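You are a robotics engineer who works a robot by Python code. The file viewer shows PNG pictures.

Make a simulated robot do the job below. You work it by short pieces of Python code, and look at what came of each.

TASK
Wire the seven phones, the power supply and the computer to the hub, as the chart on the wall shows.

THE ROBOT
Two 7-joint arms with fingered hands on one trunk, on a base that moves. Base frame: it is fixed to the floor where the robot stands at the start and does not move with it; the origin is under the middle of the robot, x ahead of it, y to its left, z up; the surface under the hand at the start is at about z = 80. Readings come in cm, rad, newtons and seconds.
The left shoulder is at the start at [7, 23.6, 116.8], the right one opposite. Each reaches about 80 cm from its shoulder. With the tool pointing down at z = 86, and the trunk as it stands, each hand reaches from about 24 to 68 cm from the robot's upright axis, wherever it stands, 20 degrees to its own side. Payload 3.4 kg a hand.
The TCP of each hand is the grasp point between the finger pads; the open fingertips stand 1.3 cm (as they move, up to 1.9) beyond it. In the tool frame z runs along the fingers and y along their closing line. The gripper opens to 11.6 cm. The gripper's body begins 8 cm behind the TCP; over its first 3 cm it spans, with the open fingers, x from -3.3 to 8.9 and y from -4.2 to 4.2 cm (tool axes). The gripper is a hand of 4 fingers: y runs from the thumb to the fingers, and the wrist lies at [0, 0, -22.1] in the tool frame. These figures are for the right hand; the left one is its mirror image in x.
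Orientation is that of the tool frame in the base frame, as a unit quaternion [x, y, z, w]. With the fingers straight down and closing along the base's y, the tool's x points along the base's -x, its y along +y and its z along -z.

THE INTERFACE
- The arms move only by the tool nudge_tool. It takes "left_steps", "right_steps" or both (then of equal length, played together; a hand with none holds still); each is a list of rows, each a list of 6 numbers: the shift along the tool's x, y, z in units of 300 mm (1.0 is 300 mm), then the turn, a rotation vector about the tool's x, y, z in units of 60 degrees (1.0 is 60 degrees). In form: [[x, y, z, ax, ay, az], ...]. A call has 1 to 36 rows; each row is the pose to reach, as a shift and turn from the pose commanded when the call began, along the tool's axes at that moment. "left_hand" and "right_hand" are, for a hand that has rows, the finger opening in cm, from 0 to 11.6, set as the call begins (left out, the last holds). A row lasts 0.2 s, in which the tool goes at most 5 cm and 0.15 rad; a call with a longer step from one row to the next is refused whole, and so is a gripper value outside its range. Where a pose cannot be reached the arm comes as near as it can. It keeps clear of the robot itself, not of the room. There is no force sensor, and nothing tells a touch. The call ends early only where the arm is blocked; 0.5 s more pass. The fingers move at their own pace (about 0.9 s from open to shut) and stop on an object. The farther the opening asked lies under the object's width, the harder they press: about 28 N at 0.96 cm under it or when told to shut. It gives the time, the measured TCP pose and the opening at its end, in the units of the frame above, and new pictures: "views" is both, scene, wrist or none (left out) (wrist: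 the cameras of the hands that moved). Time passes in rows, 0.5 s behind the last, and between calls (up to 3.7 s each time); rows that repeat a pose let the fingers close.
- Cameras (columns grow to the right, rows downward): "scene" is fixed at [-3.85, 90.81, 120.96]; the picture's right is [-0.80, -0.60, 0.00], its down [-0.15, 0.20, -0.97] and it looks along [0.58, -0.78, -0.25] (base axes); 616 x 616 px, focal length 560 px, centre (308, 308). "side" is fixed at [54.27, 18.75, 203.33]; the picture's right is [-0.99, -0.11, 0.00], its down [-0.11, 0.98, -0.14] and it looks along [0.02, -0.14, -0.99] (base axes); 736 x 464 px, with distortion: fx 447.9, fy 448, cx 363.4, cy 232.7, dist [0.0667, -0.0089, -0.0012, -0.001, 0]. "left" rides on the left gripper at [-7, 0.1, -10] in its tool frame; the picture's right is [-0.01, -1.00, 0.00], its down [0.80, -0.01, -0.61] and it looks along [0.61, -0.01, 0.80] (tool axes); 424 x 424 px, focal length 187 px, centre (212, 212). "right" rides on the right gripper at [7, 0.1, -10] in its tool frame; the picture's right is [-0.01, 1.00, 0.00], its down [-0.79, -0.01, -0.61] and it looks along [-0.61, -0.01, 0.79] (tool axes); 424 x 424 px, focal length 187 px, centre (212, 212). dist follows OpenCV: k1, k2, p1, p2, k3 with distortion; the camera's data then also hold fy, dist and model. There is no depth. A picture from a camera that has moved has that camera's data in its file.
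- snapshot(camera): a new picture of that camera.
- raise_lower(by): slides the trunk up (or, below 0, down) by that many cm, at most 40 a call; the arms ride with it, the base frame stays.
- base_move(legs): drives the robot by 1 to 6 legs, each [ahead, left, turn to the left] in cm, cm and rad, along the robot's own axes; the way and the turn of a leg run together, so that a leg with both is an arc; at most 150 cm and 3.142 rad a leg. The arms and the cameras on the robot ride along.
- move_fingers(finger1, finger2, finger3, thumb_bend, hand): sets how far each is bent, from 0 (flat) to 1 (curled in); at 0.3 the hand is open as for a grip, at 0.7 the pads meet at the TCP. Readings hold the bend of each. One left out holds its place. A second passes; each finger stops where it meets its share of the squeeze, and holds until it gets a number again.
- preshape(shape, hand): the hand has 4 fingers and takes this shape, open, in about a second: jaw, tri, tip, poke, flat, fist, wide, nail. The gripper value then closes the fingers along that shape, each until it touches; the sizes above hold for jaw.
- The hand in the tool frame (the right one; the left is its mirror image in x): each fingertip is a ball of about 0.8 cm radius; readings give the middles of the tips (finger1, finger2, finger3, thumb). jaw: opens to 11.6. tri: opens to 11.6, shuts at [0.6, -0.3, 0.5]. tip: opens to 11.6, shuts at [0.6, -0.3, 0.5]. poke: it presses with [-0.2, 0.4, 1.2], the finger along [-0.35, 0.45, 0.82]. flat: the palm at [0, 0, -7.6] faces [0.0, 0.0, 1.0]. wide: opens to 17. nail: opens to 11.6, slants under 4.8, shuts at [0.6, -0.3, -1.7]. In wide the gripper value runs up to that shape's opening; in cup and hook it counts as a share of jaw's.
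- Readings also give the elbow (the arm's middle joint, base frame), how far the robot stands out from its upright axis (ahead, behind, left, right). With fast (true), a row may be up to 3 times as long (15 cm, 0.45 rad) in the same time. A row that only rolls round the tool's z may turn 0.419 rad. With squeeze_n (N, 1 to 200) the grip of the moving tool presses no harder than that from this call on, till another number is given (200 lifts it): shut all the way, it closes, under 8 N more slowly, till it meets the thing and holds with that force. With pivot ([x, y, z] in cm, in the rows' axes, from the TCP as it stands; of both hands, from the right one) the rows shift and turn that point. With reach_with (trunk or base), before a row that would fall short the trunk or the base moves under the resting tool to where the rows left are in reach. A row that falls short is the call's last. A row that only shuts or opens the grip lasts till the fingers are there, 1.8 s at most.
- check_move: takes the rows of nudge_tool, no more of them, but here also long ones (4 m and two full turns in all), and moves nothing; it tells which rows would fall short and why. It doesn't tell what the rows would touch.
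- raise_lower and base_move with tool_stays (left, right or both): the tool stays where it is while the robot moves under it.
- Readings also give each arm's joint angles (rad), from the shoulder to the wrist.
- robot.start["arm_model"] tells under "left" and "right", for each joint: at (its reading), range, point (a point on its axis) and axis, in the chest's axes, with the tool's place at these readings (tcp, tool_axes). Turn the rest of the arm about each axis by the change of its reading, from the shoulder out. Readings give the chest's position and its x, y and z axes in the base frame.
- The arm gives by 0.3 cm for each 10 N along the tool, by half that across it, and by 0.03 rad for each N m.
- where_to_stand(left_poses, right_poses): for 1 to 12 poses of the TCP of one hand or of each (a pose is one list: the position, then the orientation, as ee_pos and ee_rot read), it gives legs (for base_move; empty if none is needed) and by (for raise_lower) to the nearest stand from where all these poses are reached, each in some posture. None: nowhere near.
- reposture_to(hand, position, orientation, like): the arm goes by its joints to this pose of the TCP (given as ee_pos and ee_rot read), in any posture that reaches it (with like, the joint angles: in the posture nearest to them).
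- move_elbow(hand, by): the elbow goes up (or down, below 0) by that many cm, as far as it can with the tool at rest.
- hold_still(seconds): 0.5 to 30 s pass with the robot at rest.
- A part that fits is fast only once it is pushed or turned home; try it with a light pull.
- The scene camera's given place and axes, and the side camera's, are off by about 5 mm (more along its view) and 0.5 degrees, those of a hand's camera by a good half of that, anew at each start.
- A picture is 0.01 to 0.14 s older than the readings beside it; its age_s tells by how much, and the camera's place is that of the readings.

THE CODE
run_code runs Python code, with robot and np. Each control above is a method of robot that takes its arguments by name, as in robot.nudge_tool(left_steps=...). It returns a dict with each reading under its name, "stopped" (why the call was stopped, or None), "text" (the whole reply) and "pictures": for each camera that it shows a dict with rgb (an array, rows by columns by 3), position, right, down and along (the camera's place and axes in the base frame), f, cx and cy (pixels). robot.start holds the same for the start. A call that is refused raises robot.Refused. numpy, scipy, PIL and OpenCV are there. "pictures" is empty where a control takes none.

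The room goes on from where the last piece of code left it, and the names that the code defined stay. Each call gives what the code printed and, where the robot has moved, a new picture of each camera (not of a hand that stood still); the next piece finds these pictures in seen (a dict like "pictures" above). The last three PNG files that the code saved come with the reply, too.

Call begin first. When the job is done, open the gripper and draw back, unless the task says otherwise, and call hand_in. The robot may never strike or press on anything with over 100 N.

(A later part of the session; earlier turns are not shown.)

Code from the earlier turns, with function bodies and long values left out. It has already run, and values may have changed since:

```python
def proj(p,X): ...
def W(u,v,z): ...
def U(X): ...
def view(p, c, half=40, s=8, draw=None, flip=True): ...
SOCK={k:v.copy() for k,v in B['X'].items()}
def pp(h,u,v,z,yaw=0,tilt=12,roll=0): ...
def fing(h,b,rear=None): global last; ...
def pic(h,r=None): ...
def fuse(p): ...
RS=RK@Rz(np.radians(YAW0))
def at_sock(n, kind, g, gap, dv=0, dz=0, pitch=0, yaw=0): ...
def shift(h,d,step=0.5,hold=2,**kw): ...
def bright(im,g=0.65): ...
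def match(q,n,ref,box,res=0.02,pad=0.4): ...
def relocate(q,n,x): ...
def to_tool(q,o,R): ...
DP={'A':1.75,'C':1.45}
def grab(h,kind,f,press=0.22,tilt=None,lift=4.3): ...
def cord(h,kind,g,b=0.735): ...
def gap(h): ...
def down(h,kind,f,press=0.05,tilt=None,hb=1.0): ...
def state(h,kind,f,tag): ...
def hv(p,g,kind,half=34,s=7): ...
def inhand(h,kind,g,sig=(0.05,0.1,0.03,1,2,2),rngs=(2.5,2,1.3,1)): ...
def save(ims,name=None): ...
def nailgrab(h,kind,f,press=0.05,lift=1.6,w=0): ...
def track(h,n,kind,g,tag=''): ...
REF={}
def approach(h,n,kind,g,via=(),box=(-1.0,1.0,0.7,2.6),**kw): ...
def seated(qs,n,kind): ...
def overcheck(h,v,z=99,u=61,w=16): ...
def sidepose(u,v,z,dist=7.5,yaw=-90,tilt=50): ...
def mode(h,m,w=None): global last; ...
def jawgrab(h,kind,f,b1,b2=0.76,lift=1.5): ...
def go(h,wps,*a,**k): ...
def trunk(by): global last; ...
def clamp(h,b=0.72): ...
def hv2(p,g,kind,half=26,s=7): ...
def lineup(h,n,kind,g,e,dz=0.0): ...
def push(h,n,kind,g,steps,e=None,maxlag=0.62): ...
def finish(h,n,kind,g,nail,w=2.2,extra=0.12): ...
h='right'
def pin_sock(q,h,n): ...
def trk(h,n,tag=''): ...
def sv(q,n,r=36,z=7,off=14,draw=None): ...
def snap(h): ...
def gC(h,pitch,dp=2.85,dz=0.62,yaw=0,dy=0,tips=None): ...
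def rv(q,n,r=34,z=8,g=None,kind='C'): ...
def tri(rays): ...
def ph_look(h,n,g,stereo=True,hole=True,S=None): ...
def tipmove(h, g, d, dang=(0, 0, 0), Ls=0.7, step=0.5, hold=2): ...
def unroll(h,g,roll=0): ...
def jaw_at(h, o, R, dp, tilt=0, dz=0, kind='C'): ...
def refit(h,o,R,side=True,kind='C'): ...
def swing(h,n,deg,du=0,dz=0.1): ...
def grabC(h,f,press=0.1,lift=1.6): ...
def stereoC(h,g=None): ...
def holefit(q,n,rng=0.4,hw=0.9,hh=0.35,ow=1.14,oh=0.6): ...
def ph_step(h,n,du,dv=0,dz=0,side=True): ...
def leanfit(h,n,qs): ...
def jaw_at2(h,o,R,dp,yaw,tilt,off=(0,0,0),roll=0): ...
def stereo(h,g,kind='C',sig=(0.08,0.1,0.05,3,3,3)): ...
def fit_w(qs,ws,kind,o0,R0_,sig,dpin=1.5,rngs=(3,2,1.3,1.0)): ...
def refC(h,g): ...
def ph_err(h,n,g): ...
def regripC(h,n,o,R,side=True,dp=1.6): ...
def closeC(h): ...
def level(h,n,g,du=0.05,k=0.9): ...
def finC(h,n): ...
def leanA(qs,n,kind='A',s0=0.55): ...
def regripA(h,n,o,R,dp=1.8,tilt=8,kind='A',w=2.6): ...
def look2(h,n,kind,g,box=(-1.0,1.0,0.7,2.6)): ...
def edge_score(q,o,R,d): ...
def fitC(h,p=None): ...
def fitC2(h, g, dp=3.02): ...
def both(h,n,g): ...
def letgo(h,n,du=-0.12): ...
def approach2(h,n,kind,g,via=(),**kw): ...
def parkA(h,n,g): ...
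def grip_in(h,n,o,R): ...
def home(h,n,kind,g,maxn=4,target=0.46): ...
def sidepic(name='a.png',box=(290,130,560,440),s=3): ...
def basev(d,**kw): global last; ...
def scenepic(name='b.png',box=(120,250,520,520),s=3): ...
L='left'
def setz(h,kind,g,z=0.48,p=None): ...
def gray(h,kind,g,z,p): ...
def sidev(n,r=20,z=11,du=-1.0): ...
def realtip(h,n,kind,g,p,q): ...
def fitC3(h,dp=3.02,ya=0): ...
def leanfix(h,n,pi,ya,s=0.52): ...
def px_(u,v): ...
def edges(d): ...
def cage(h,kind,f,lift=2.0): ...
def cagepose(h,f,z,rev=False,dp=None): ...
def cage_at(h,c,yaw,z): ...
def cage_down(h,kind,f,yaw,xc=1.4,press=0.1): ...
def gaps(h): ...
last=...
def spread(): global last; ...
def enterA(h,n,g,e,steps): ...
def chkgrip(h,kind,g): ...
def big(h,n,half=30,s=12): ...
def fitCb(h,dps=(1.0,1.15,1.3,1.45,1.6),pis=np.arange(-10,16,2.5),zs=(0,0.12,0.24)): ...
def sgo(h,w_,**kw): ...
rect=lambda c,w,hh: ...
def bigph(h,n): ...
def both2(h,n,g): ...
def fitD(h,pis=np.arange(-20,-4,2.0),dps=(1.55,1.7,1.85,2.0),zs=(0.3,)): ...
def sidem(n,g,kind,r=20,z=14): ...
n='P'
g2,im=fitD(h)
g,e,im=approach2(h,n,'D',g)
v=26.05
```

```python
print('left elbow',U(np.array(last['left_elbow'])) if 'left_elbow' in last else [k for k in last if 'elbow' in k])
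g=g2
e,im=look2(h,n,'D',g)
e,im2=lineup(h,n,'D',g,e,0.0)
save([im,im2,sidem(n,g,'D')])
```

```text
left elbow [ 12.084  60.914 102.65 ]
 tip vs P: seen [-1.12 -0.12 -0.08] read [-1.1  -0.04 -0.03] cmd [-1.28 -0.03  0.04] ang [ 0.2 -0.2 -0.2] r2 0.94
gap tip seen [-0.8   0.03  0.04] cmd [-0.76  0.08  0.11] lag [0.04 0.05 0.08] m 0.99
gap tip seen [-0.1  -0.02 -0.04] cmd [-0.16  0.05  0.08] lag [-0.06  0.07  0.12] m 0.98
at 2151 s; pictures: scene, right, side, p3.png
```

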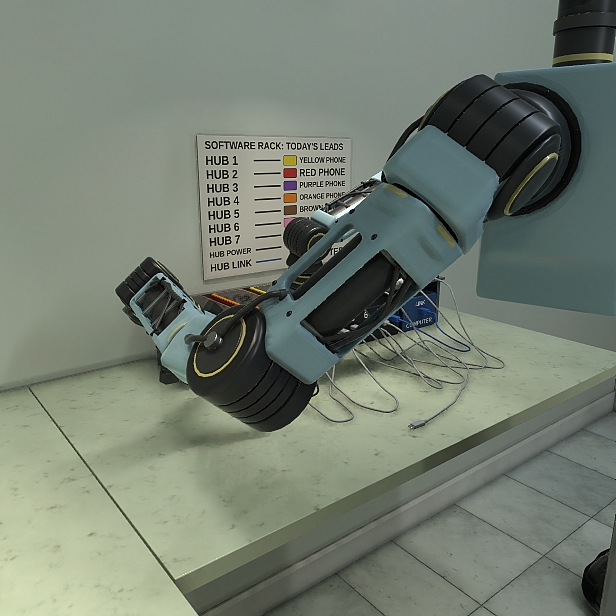

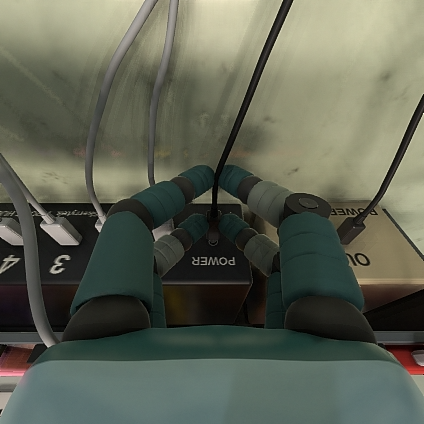

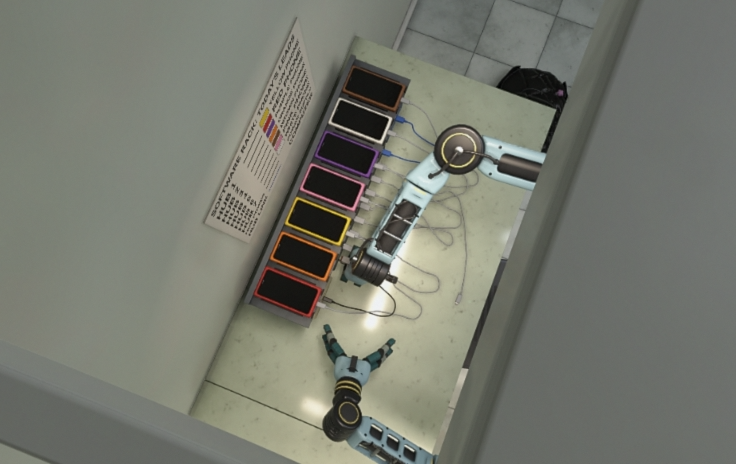

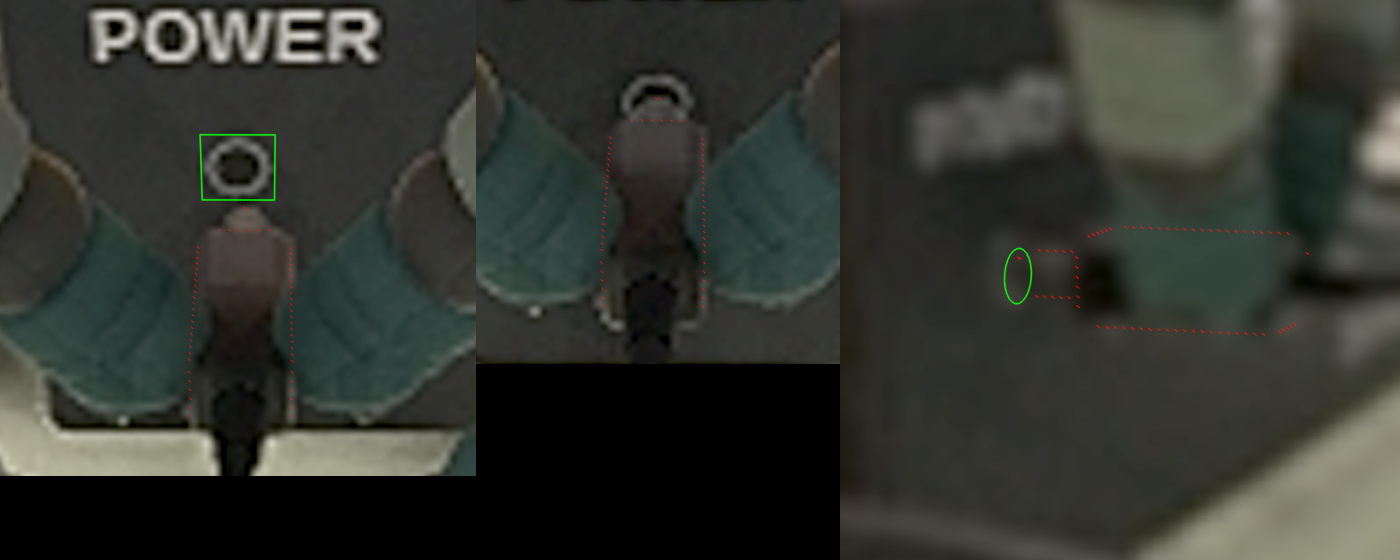

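```python
shift(h,[0,0.01,0.04])
ims=push(h,n,'D',g,[0.2,0.2,0.2],maxlag=0.4)
save(ims+[sidem(n,g,'D')])
```

```text
push tip seen [-0.03  0.03 -0.  ] cmd [0.04 0.06 0.12] lag [0.07 0.04 0.13] m 0.96
push tip seen [ 0.12  0.05 -0.01] cmd [0.24 0.06 0.12] lag [0.13 0.02 0.13] m 0.93
push tip seen [0.3  0.12 0.02] cmd [0.44 0.06 0.12] lag [ 0.14 -0.06  0.11] m 0.97
at 2157 s; pictures: scene, right, side, p4.png
```

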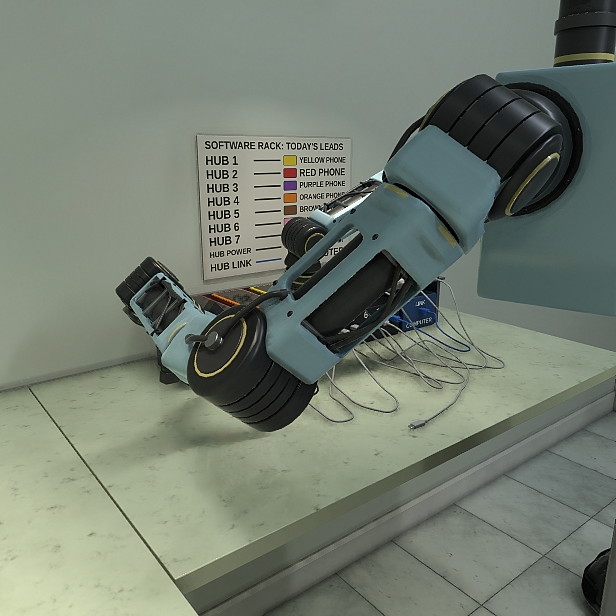

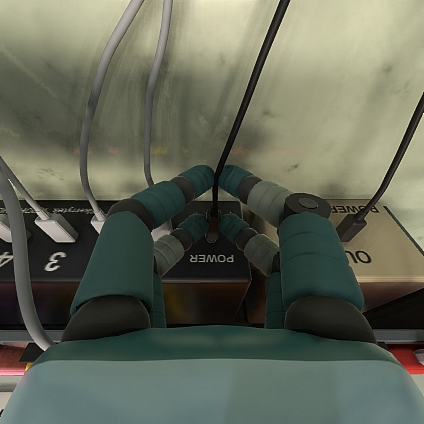

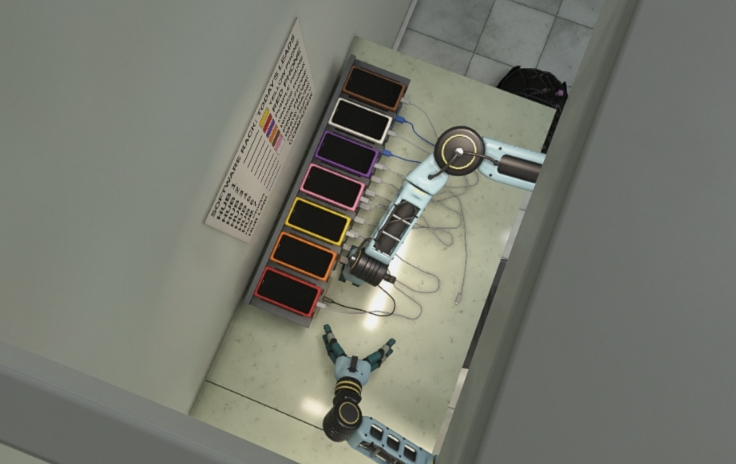

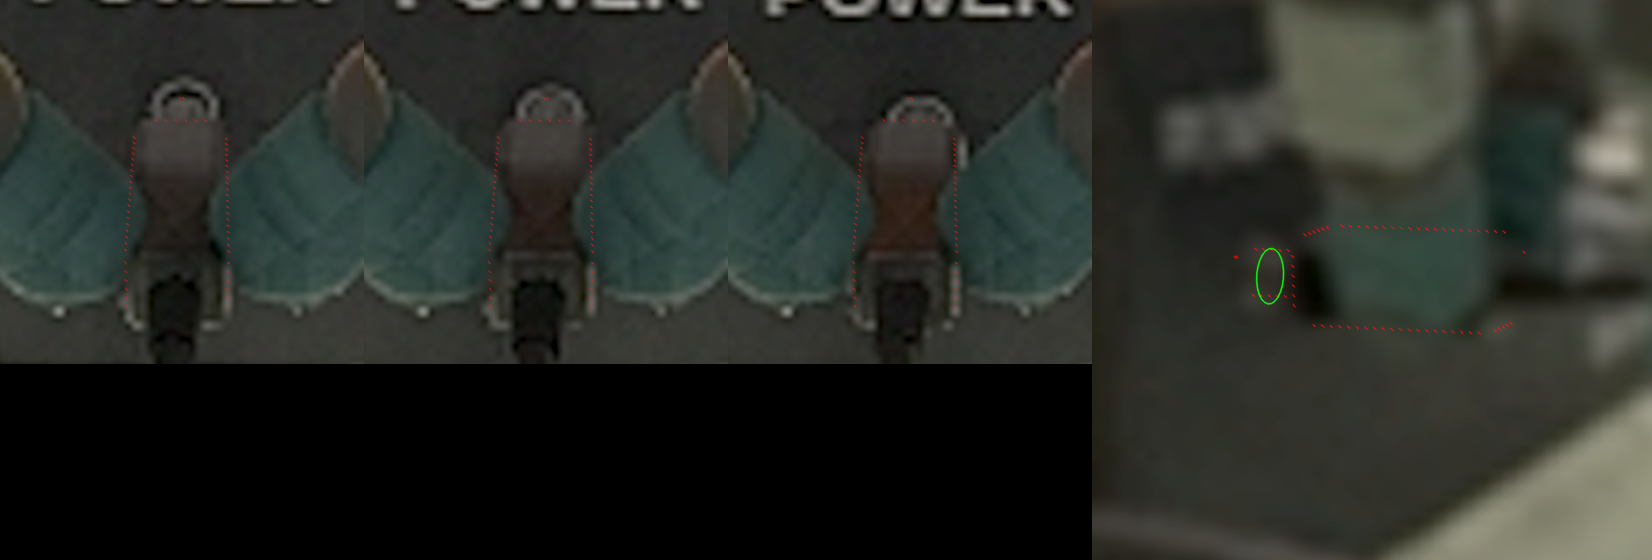

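```python
shift(h,[0,-0.09,0]);p,q,e=track(h,n,'D',g,'corr')
ims=[hv2(p,g,'D')]+push(h,n,'D',g,[0.17,0.17],maxlag=0.42)
save(ims+[sidem(n,g,'D')])
```

```text
corr tip seen [0.31 0.05 0.09] cmd [ 0.44 -0.03  0.12] lag [ 0.13 -0.08  0.04] m 0.98
push tip seen [0.39 0.05 0.05] cmd [ 0.61 -0.03  0.12] lag [ 0.22 -0.07  0.08] m 0.97
push tip seen [0.49 0.03 0.1 ] cmd [ 0.78 -0.03  0.12] lag [ 0.3  -0.05  0.03] m 0.96
at 2159 s; pictures: scene, side, p5.png
```

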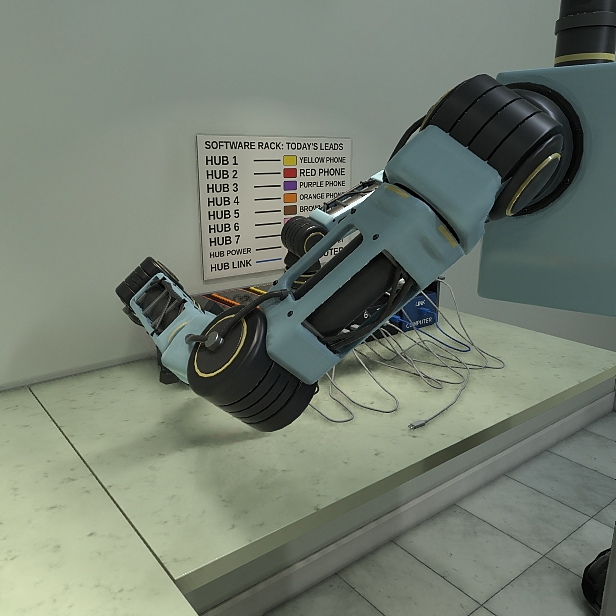

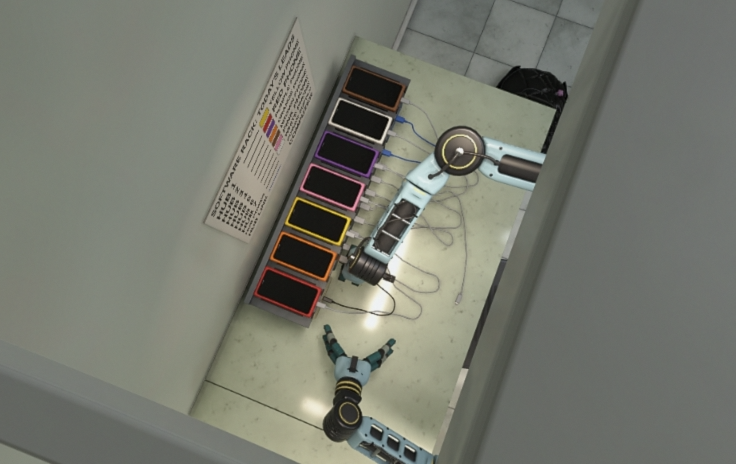

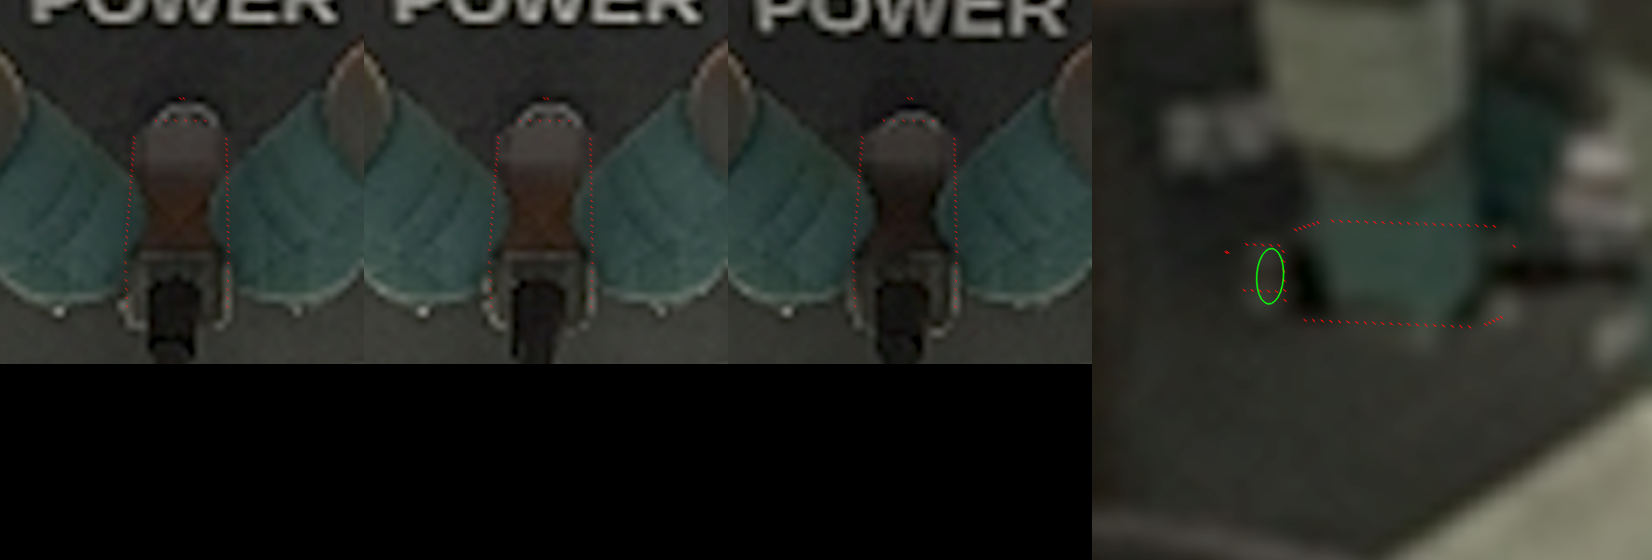

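```python
shift(h,[-0.3,0,-0.03]);p,q,e=track(h,n,'D',g,'back')
fing(h,0.635,0.6);shift(h,[0,0,0]);p2,q,e=track(h,n,'D',g,'open')
save([hv2(p,g,'D'),hv2(p2,g,'D'),sidem(n,g,'D')])
```

```text
back tip seen [0.42 0.04 0.05] cmd [ 0.48 -0.03  0.09] lag [ 0.06 -0.06  0.04] m 0.97
right tips [-1.87  1.85  0.42] [-1.92 -1.87  0.46] gap 2.12 bend [0.6, 0.63, 0.63, 0.6]
open tip seen [0.58 0.03 0.04] cmd [ 0.48 -0.03  0.09] lag [-0.1  -0.06  0.06] m 0.96
at 2162 s; pictures: scene, right, side, p6.png
```

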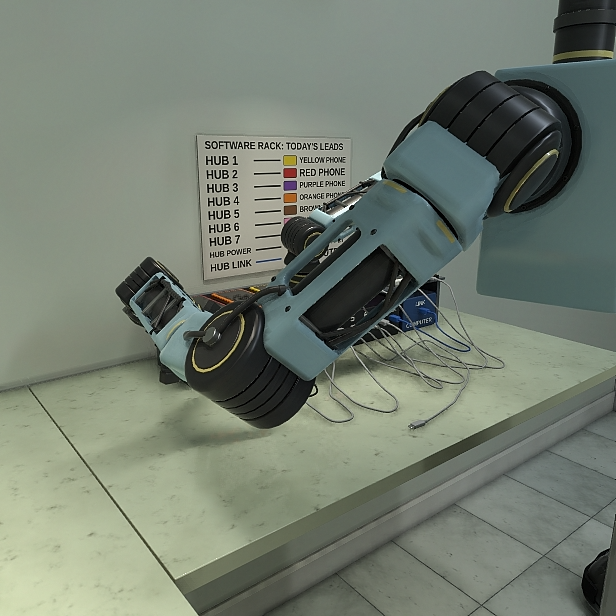

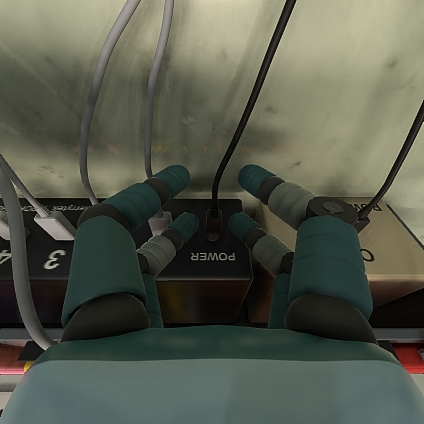

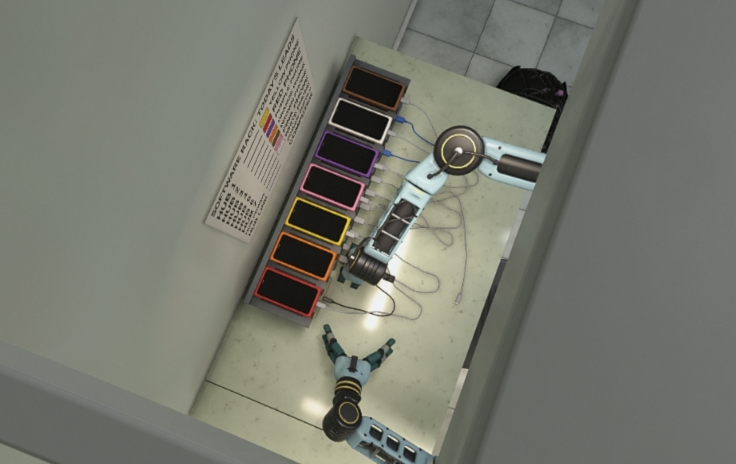

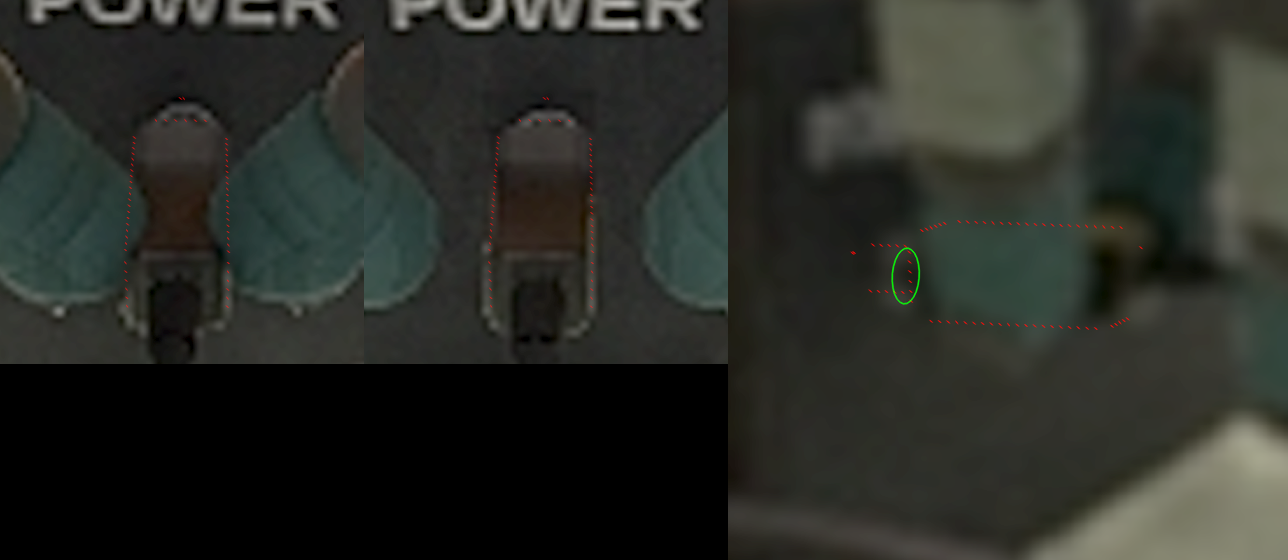

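```python
R=RS.copy();o=W(*SOCK[n])-R[:,0]*0.47
def relg():
    p=pic(h);q=fuse(p);x,sc_=match(q,n,REF[n][0],REF[n][1]);q=relocate(q,n,x)
    g=to_tool(q,o,R);t=p['tips'];e=g[1].T@((t[1]+t[2])/2-g[0]);print(' pinch in plug',e.round(2),round(sc_,2));return g,e,hv(p,g,'D')
g_,e_,im0=relg()
shift(h,np.array([-1.7,0,-0.04])-e_,step=0.3)
g_,e_,im1=relg()
save([im0,im1,sidem(n,g_,'D')])
```

```text
pinch in plug [-1.63  0.03  0.25] 0.96
 pinch in plug [-1.75 -0.04 -0.03] 0.97
at 2163 s; pictures: scene, right, side, p0.png
```

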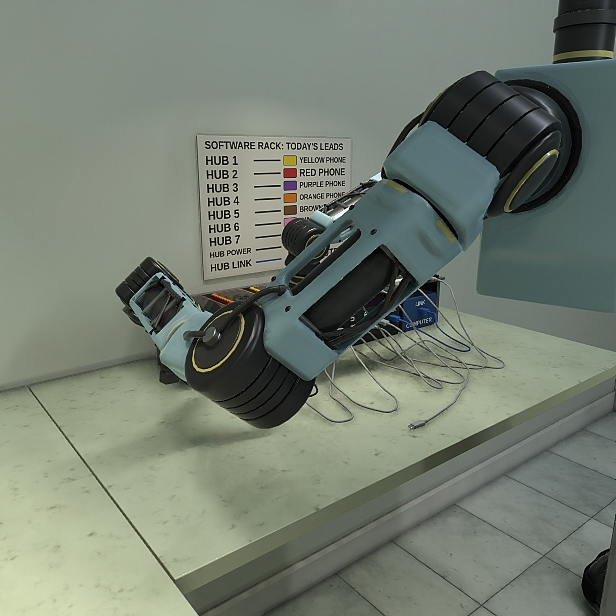

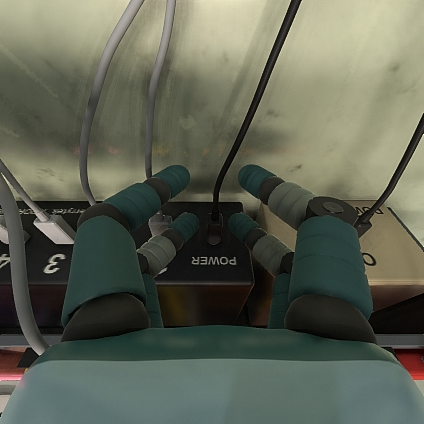

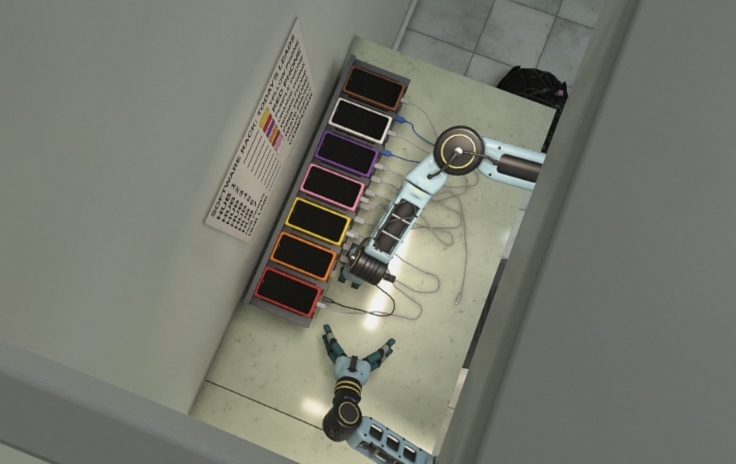

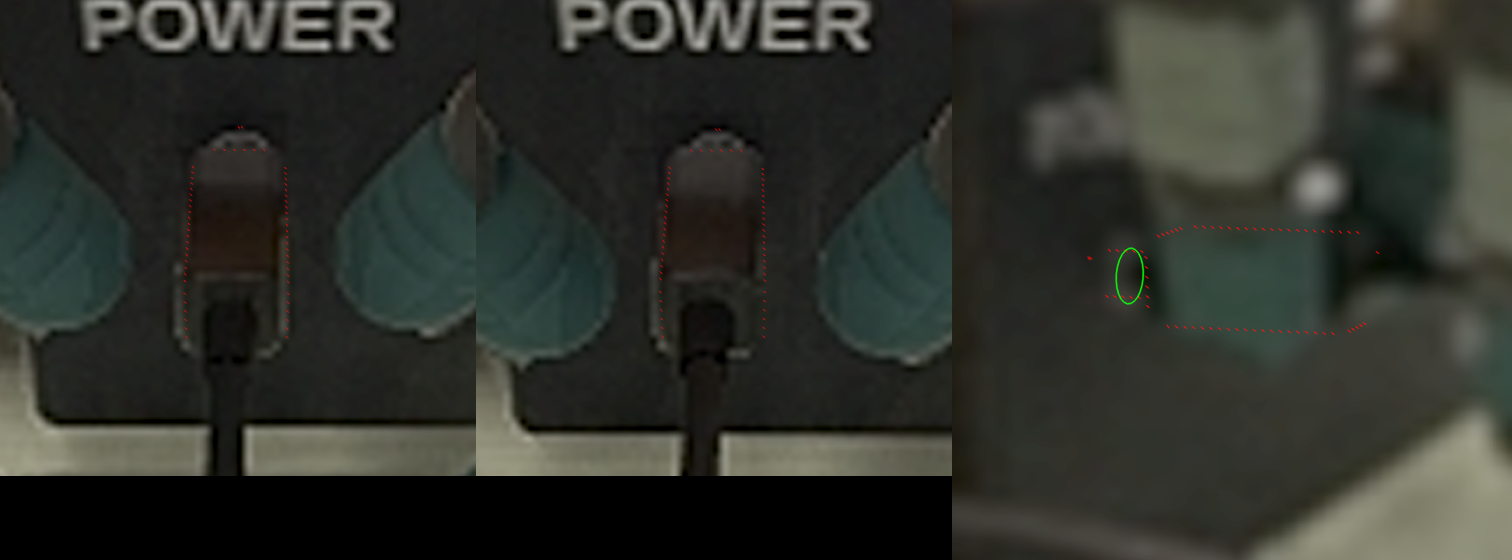

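```python
shift(h,[0,0.05,0])
fing(h,0.66);fing(h,0.76);shift(h,[0,0,0])
g,e_,im0=relg()
p,q,e=track(h,n,'D',g,'held')
ims=push(h,n,'D',g,[0.2,0.15,0.15,0.15],maxlag=0.55)
save([im0]+ims)
```

```text
right tips [-1.93  1.46  0.56] [-1.9  -1.4   0.51] gap 1.26 bend [0.6, 0.66, 0.66, 0.6]
right tips [-1.94  1.14  0.42] [-1.92 -1.06  0.38] gap 0.6 bend [0.6, 0.68, 0.69, 0.6]
 pinch in plug [-1.73  0.    0.02] 0.95
held tip seen [0.46 0.   0.  ] cmd [0.41 0.05 0.09] lag [-0.05  0.05  0.09] m 0.95
push tip seen [0.48 0.01 0.05] cmd [0.61 0.05 0.09] lag [0.13 0.04 0.04] m 0.97
push tip seen [0.54 0.04 0.04] cmd [0.76 0.05 0.09] lag [0.23 0.01 0.04] m 0.95
push tip seen [0.54 0.07 0.02] cmd [0.91 0.05 0.09] lag [ 0.38 -0.02  0.07] m 0.97
push tip seen [0.6  0.05 0.04] cmd [1.06 0.05 0.09] lag [0.47 0.   0.05] m 0.95
at 2168 s; pictures: scene, side, p1.png
```

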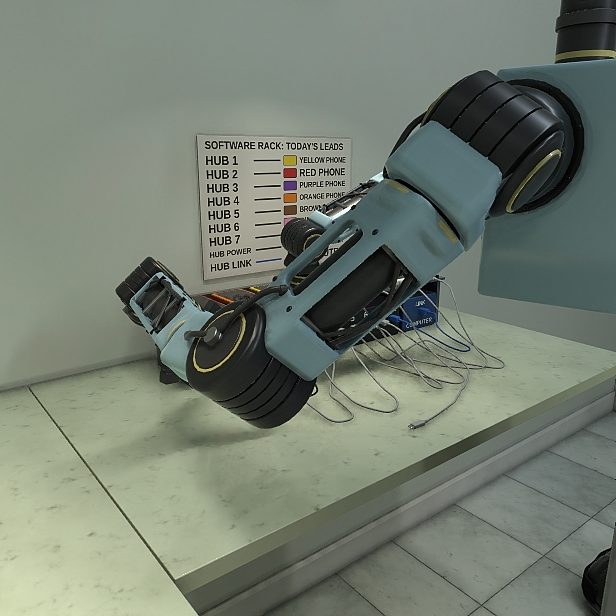

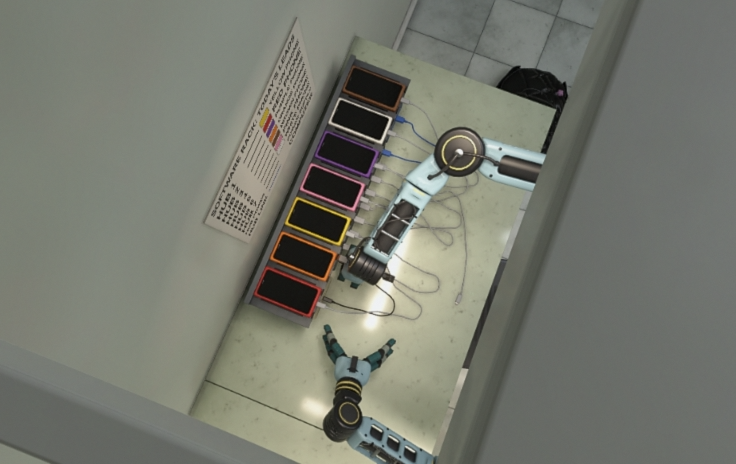

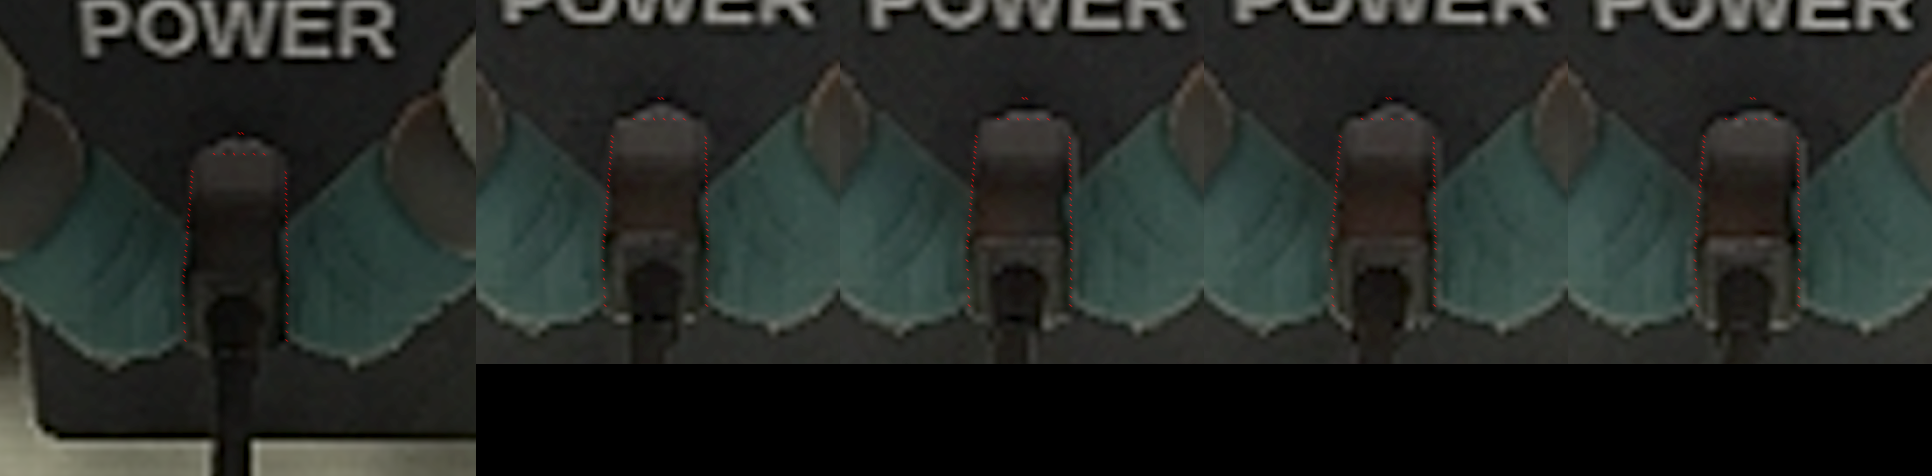

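```python
p=pic(h);print(p['tips'].round(2))
q2=fuse(snap(L));S=W(*SOCK[n])
save([sidem(n,g,'D',r=26,z=12),bright(view(q2,proj(q2,W(*SOCK['OUT'])-RS[:,0]*1.3)[0],26,12),.7),bright(view(p,(213,228),30,10),.55)])
```

```text
[[ 1.87  2.17  0.55]
 [-1.92  1.15  0.33]
 [-1.92 -1.06  0.38]
 [ 1.95 -2.16  0.43]]
at 2168 s; pictures: p2.png
```

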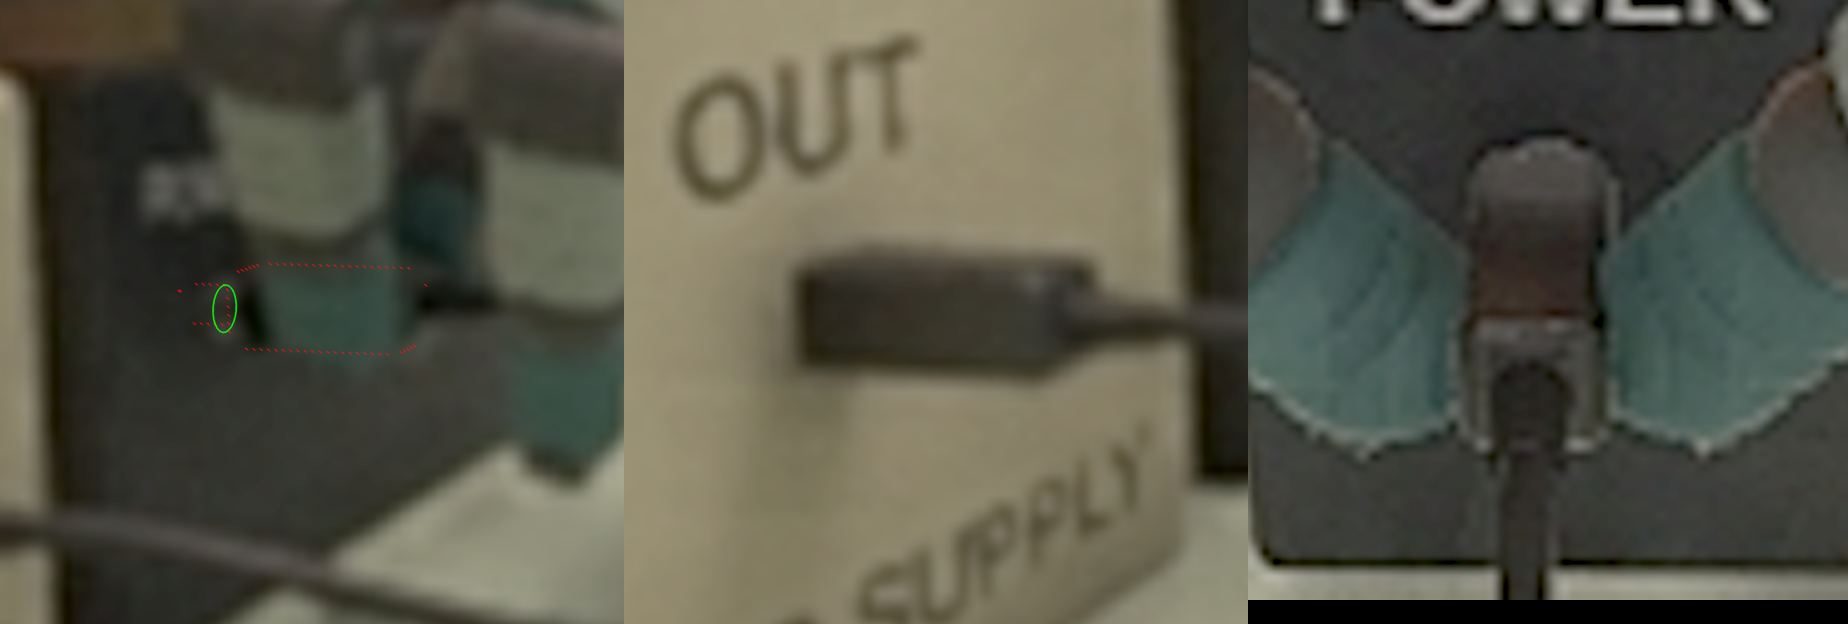

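```python
ims=[]
for d in ([0,-0.1,0],[0,0,-0.08],[0.1,0,0]):
    shift(h,d,step=0.25,hold=1);p,q,e=track(h,n,'D',g,'ease');ims.append(hv2(p,g,'D'))
save(ims+[sidem(n,g,'D')])
```

```text
ease tip seen [ 0.71  0.02 -0.01] cmd [ 1.06 -0.05  0.09] lag [ 0.36 -0.07  0.1 ] m 0.95
ease tip seen [ 0.74  0.01 -0.02] cmd [ 1.06 -0.05  0.01] lag [ 0.33 -0.07  0.03] m 0.96
ease tip seen [ 0.77 -0.02 -0.06] cmd [ 1.16 -0.05  0.01] lag [ 0.39 -0.03  0.07] m 0.96
at 2170 s; pictures: scene, side, p3.png
```

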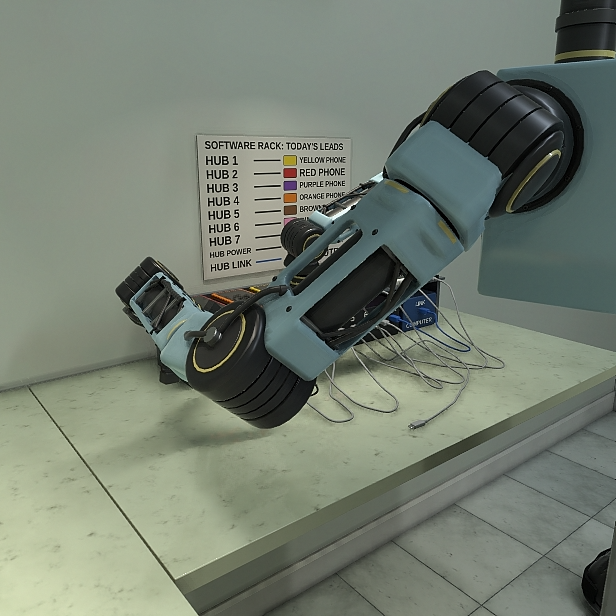

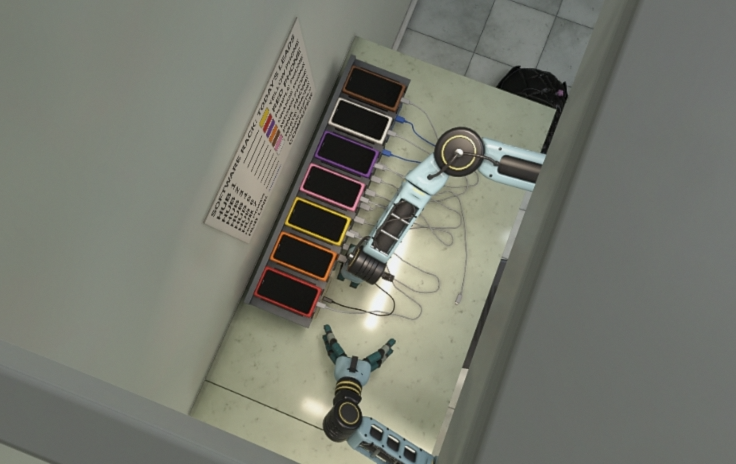

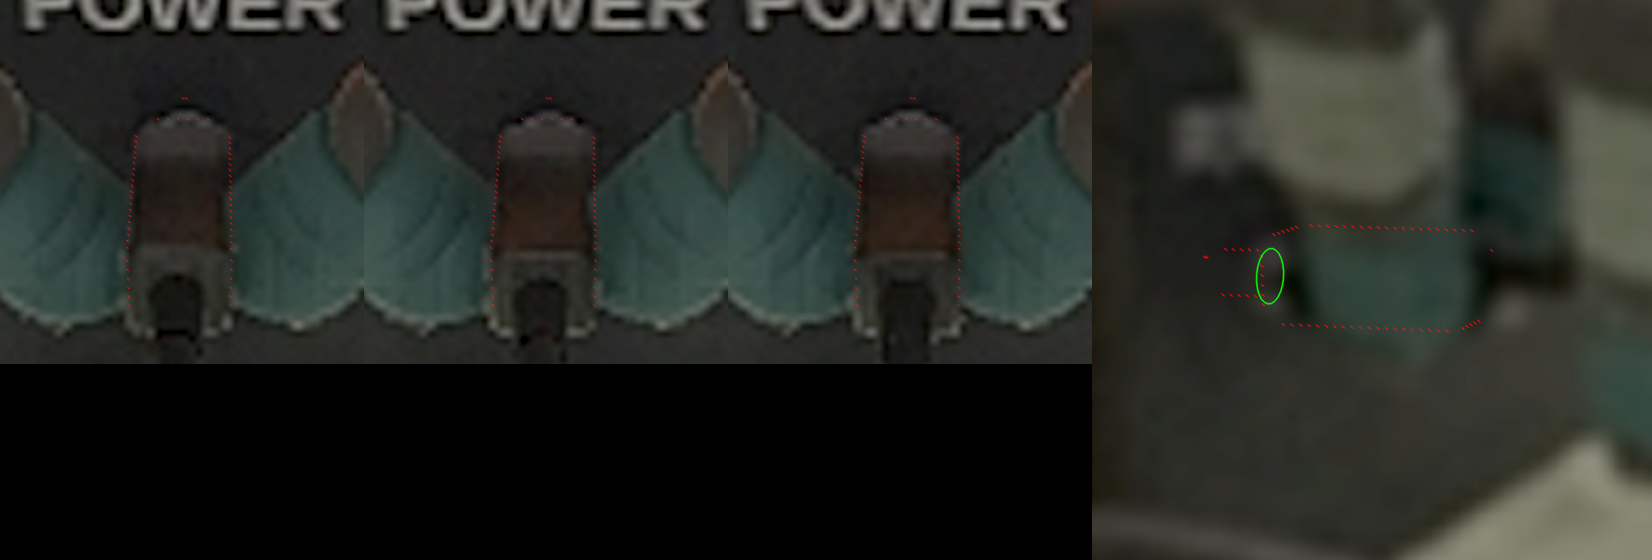

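```python
shift(h,[-0.42,0,0.03]);p,q,e=track(h,n,'D',g,'back')
fing(h,0.635,0.6);shift(h,[-0.9,0,0]);p2,q,e=track(h,n,'D',g,'open')
R=RS.copy();o=W(*SOCK[n])-R[:,0]*0.45
g_,e_,im0=relg()
save([im0,sidem(n,g_,'D'),bright(view(pic(h),(213,228),30,10),.55)])
```

```text
back tip seen [ 0.72 -0.06 -0.04] cmd [ 0.74 -0.05  0.04] lag [0.03 0.   0.08] m 0.95
right tips [-1.88  1.96  0.43] [-1.9  -1.77  0.47] gap 2.13 bend [0.6, 0.63, 0.63, 0.6]
open tip seen [-0.07 -0.06 -0.06] cmd [-0.16 -0.05  0.04] lag [-0.09  0.    0.1 ] m 0.94
 pinch in plug [-2.31 -0.   -0.11] 0.94
at 2173 s; pictures: scene, right, side, p4.png
```

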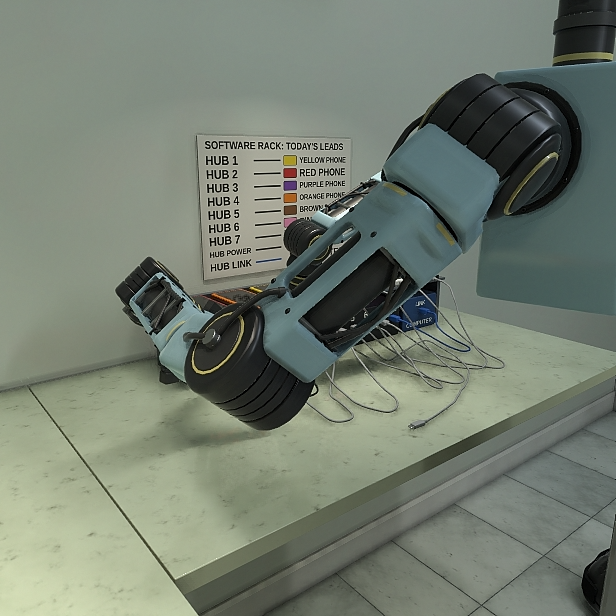

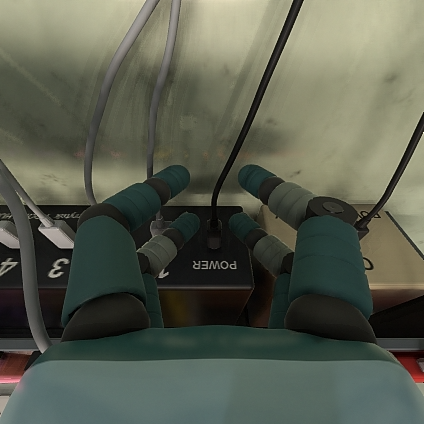

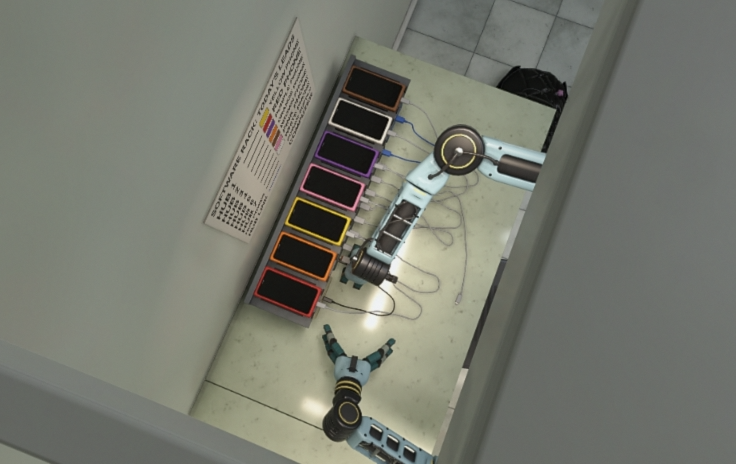

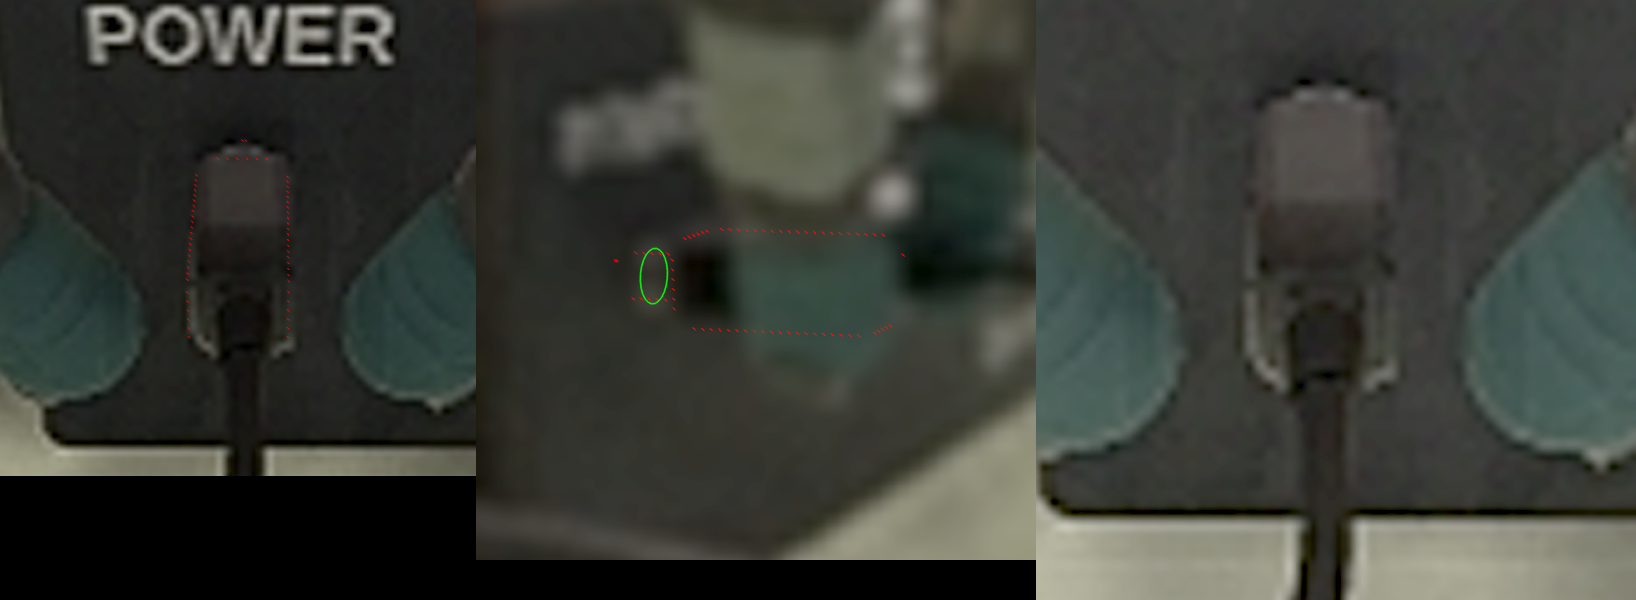

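```python
shift(h,[0,0,0],w=2.2,squeeze_n=6,hold=5);print(gaps(h))
g_,e_,im0=relg()
shift(h,np.array([-1.9,-0.02,-0.02])-e_,step=0.3)
g_,e_,im1=relg()
closeC(h)
g,e_,im2=relg()
p,q,e=track(h,n,'D',g,'held')
ims=push(h,n,'D',g,[0.2,0.15,0.15,0.15],maxlag=0.6)
save([im2]+ims)
```

```text
(np.float64(2.26), np.float64(2.27))
 pinch in plug [-2.32 -0.06 -0.05] 0.93
 pinch in plug [-1.95  0.01  0.04] 0.94
 gaps 0.35 -0.66
 pinch in plug [-1.97 -0.01  0.02] 0.94
held tip seen [0.48 0.   0.  ] cmd [ 0.44 -0.02  0.08] lag [-0.04 -0.02  0.08] m 0.94
push tip seen [ 0.49 -0.    0.03] cmd [ 0.64 -0.02  0.08] lag [ 0.15 -0.02  0.05] m 0.95
push tip seen [0.54 0.   0.01] cmd [ 0.79 -0.02  0.08] lag [ 0.25 -0.02  0.06] m 0.97
push tip seen [0.57 0.01 0.  ] cmd [ 0.94 -0.02  0.08] lag [ 0.38 -0.03  0.08] m 0.96
push tip seen [ 0.83  0.02 -0.05] cmd [ 1.09 -0.02  0.08] lag [ 0.26 -0.04  0.13] m 0.96
at 2181 s; pictures: scene, right, side, p5.png
```

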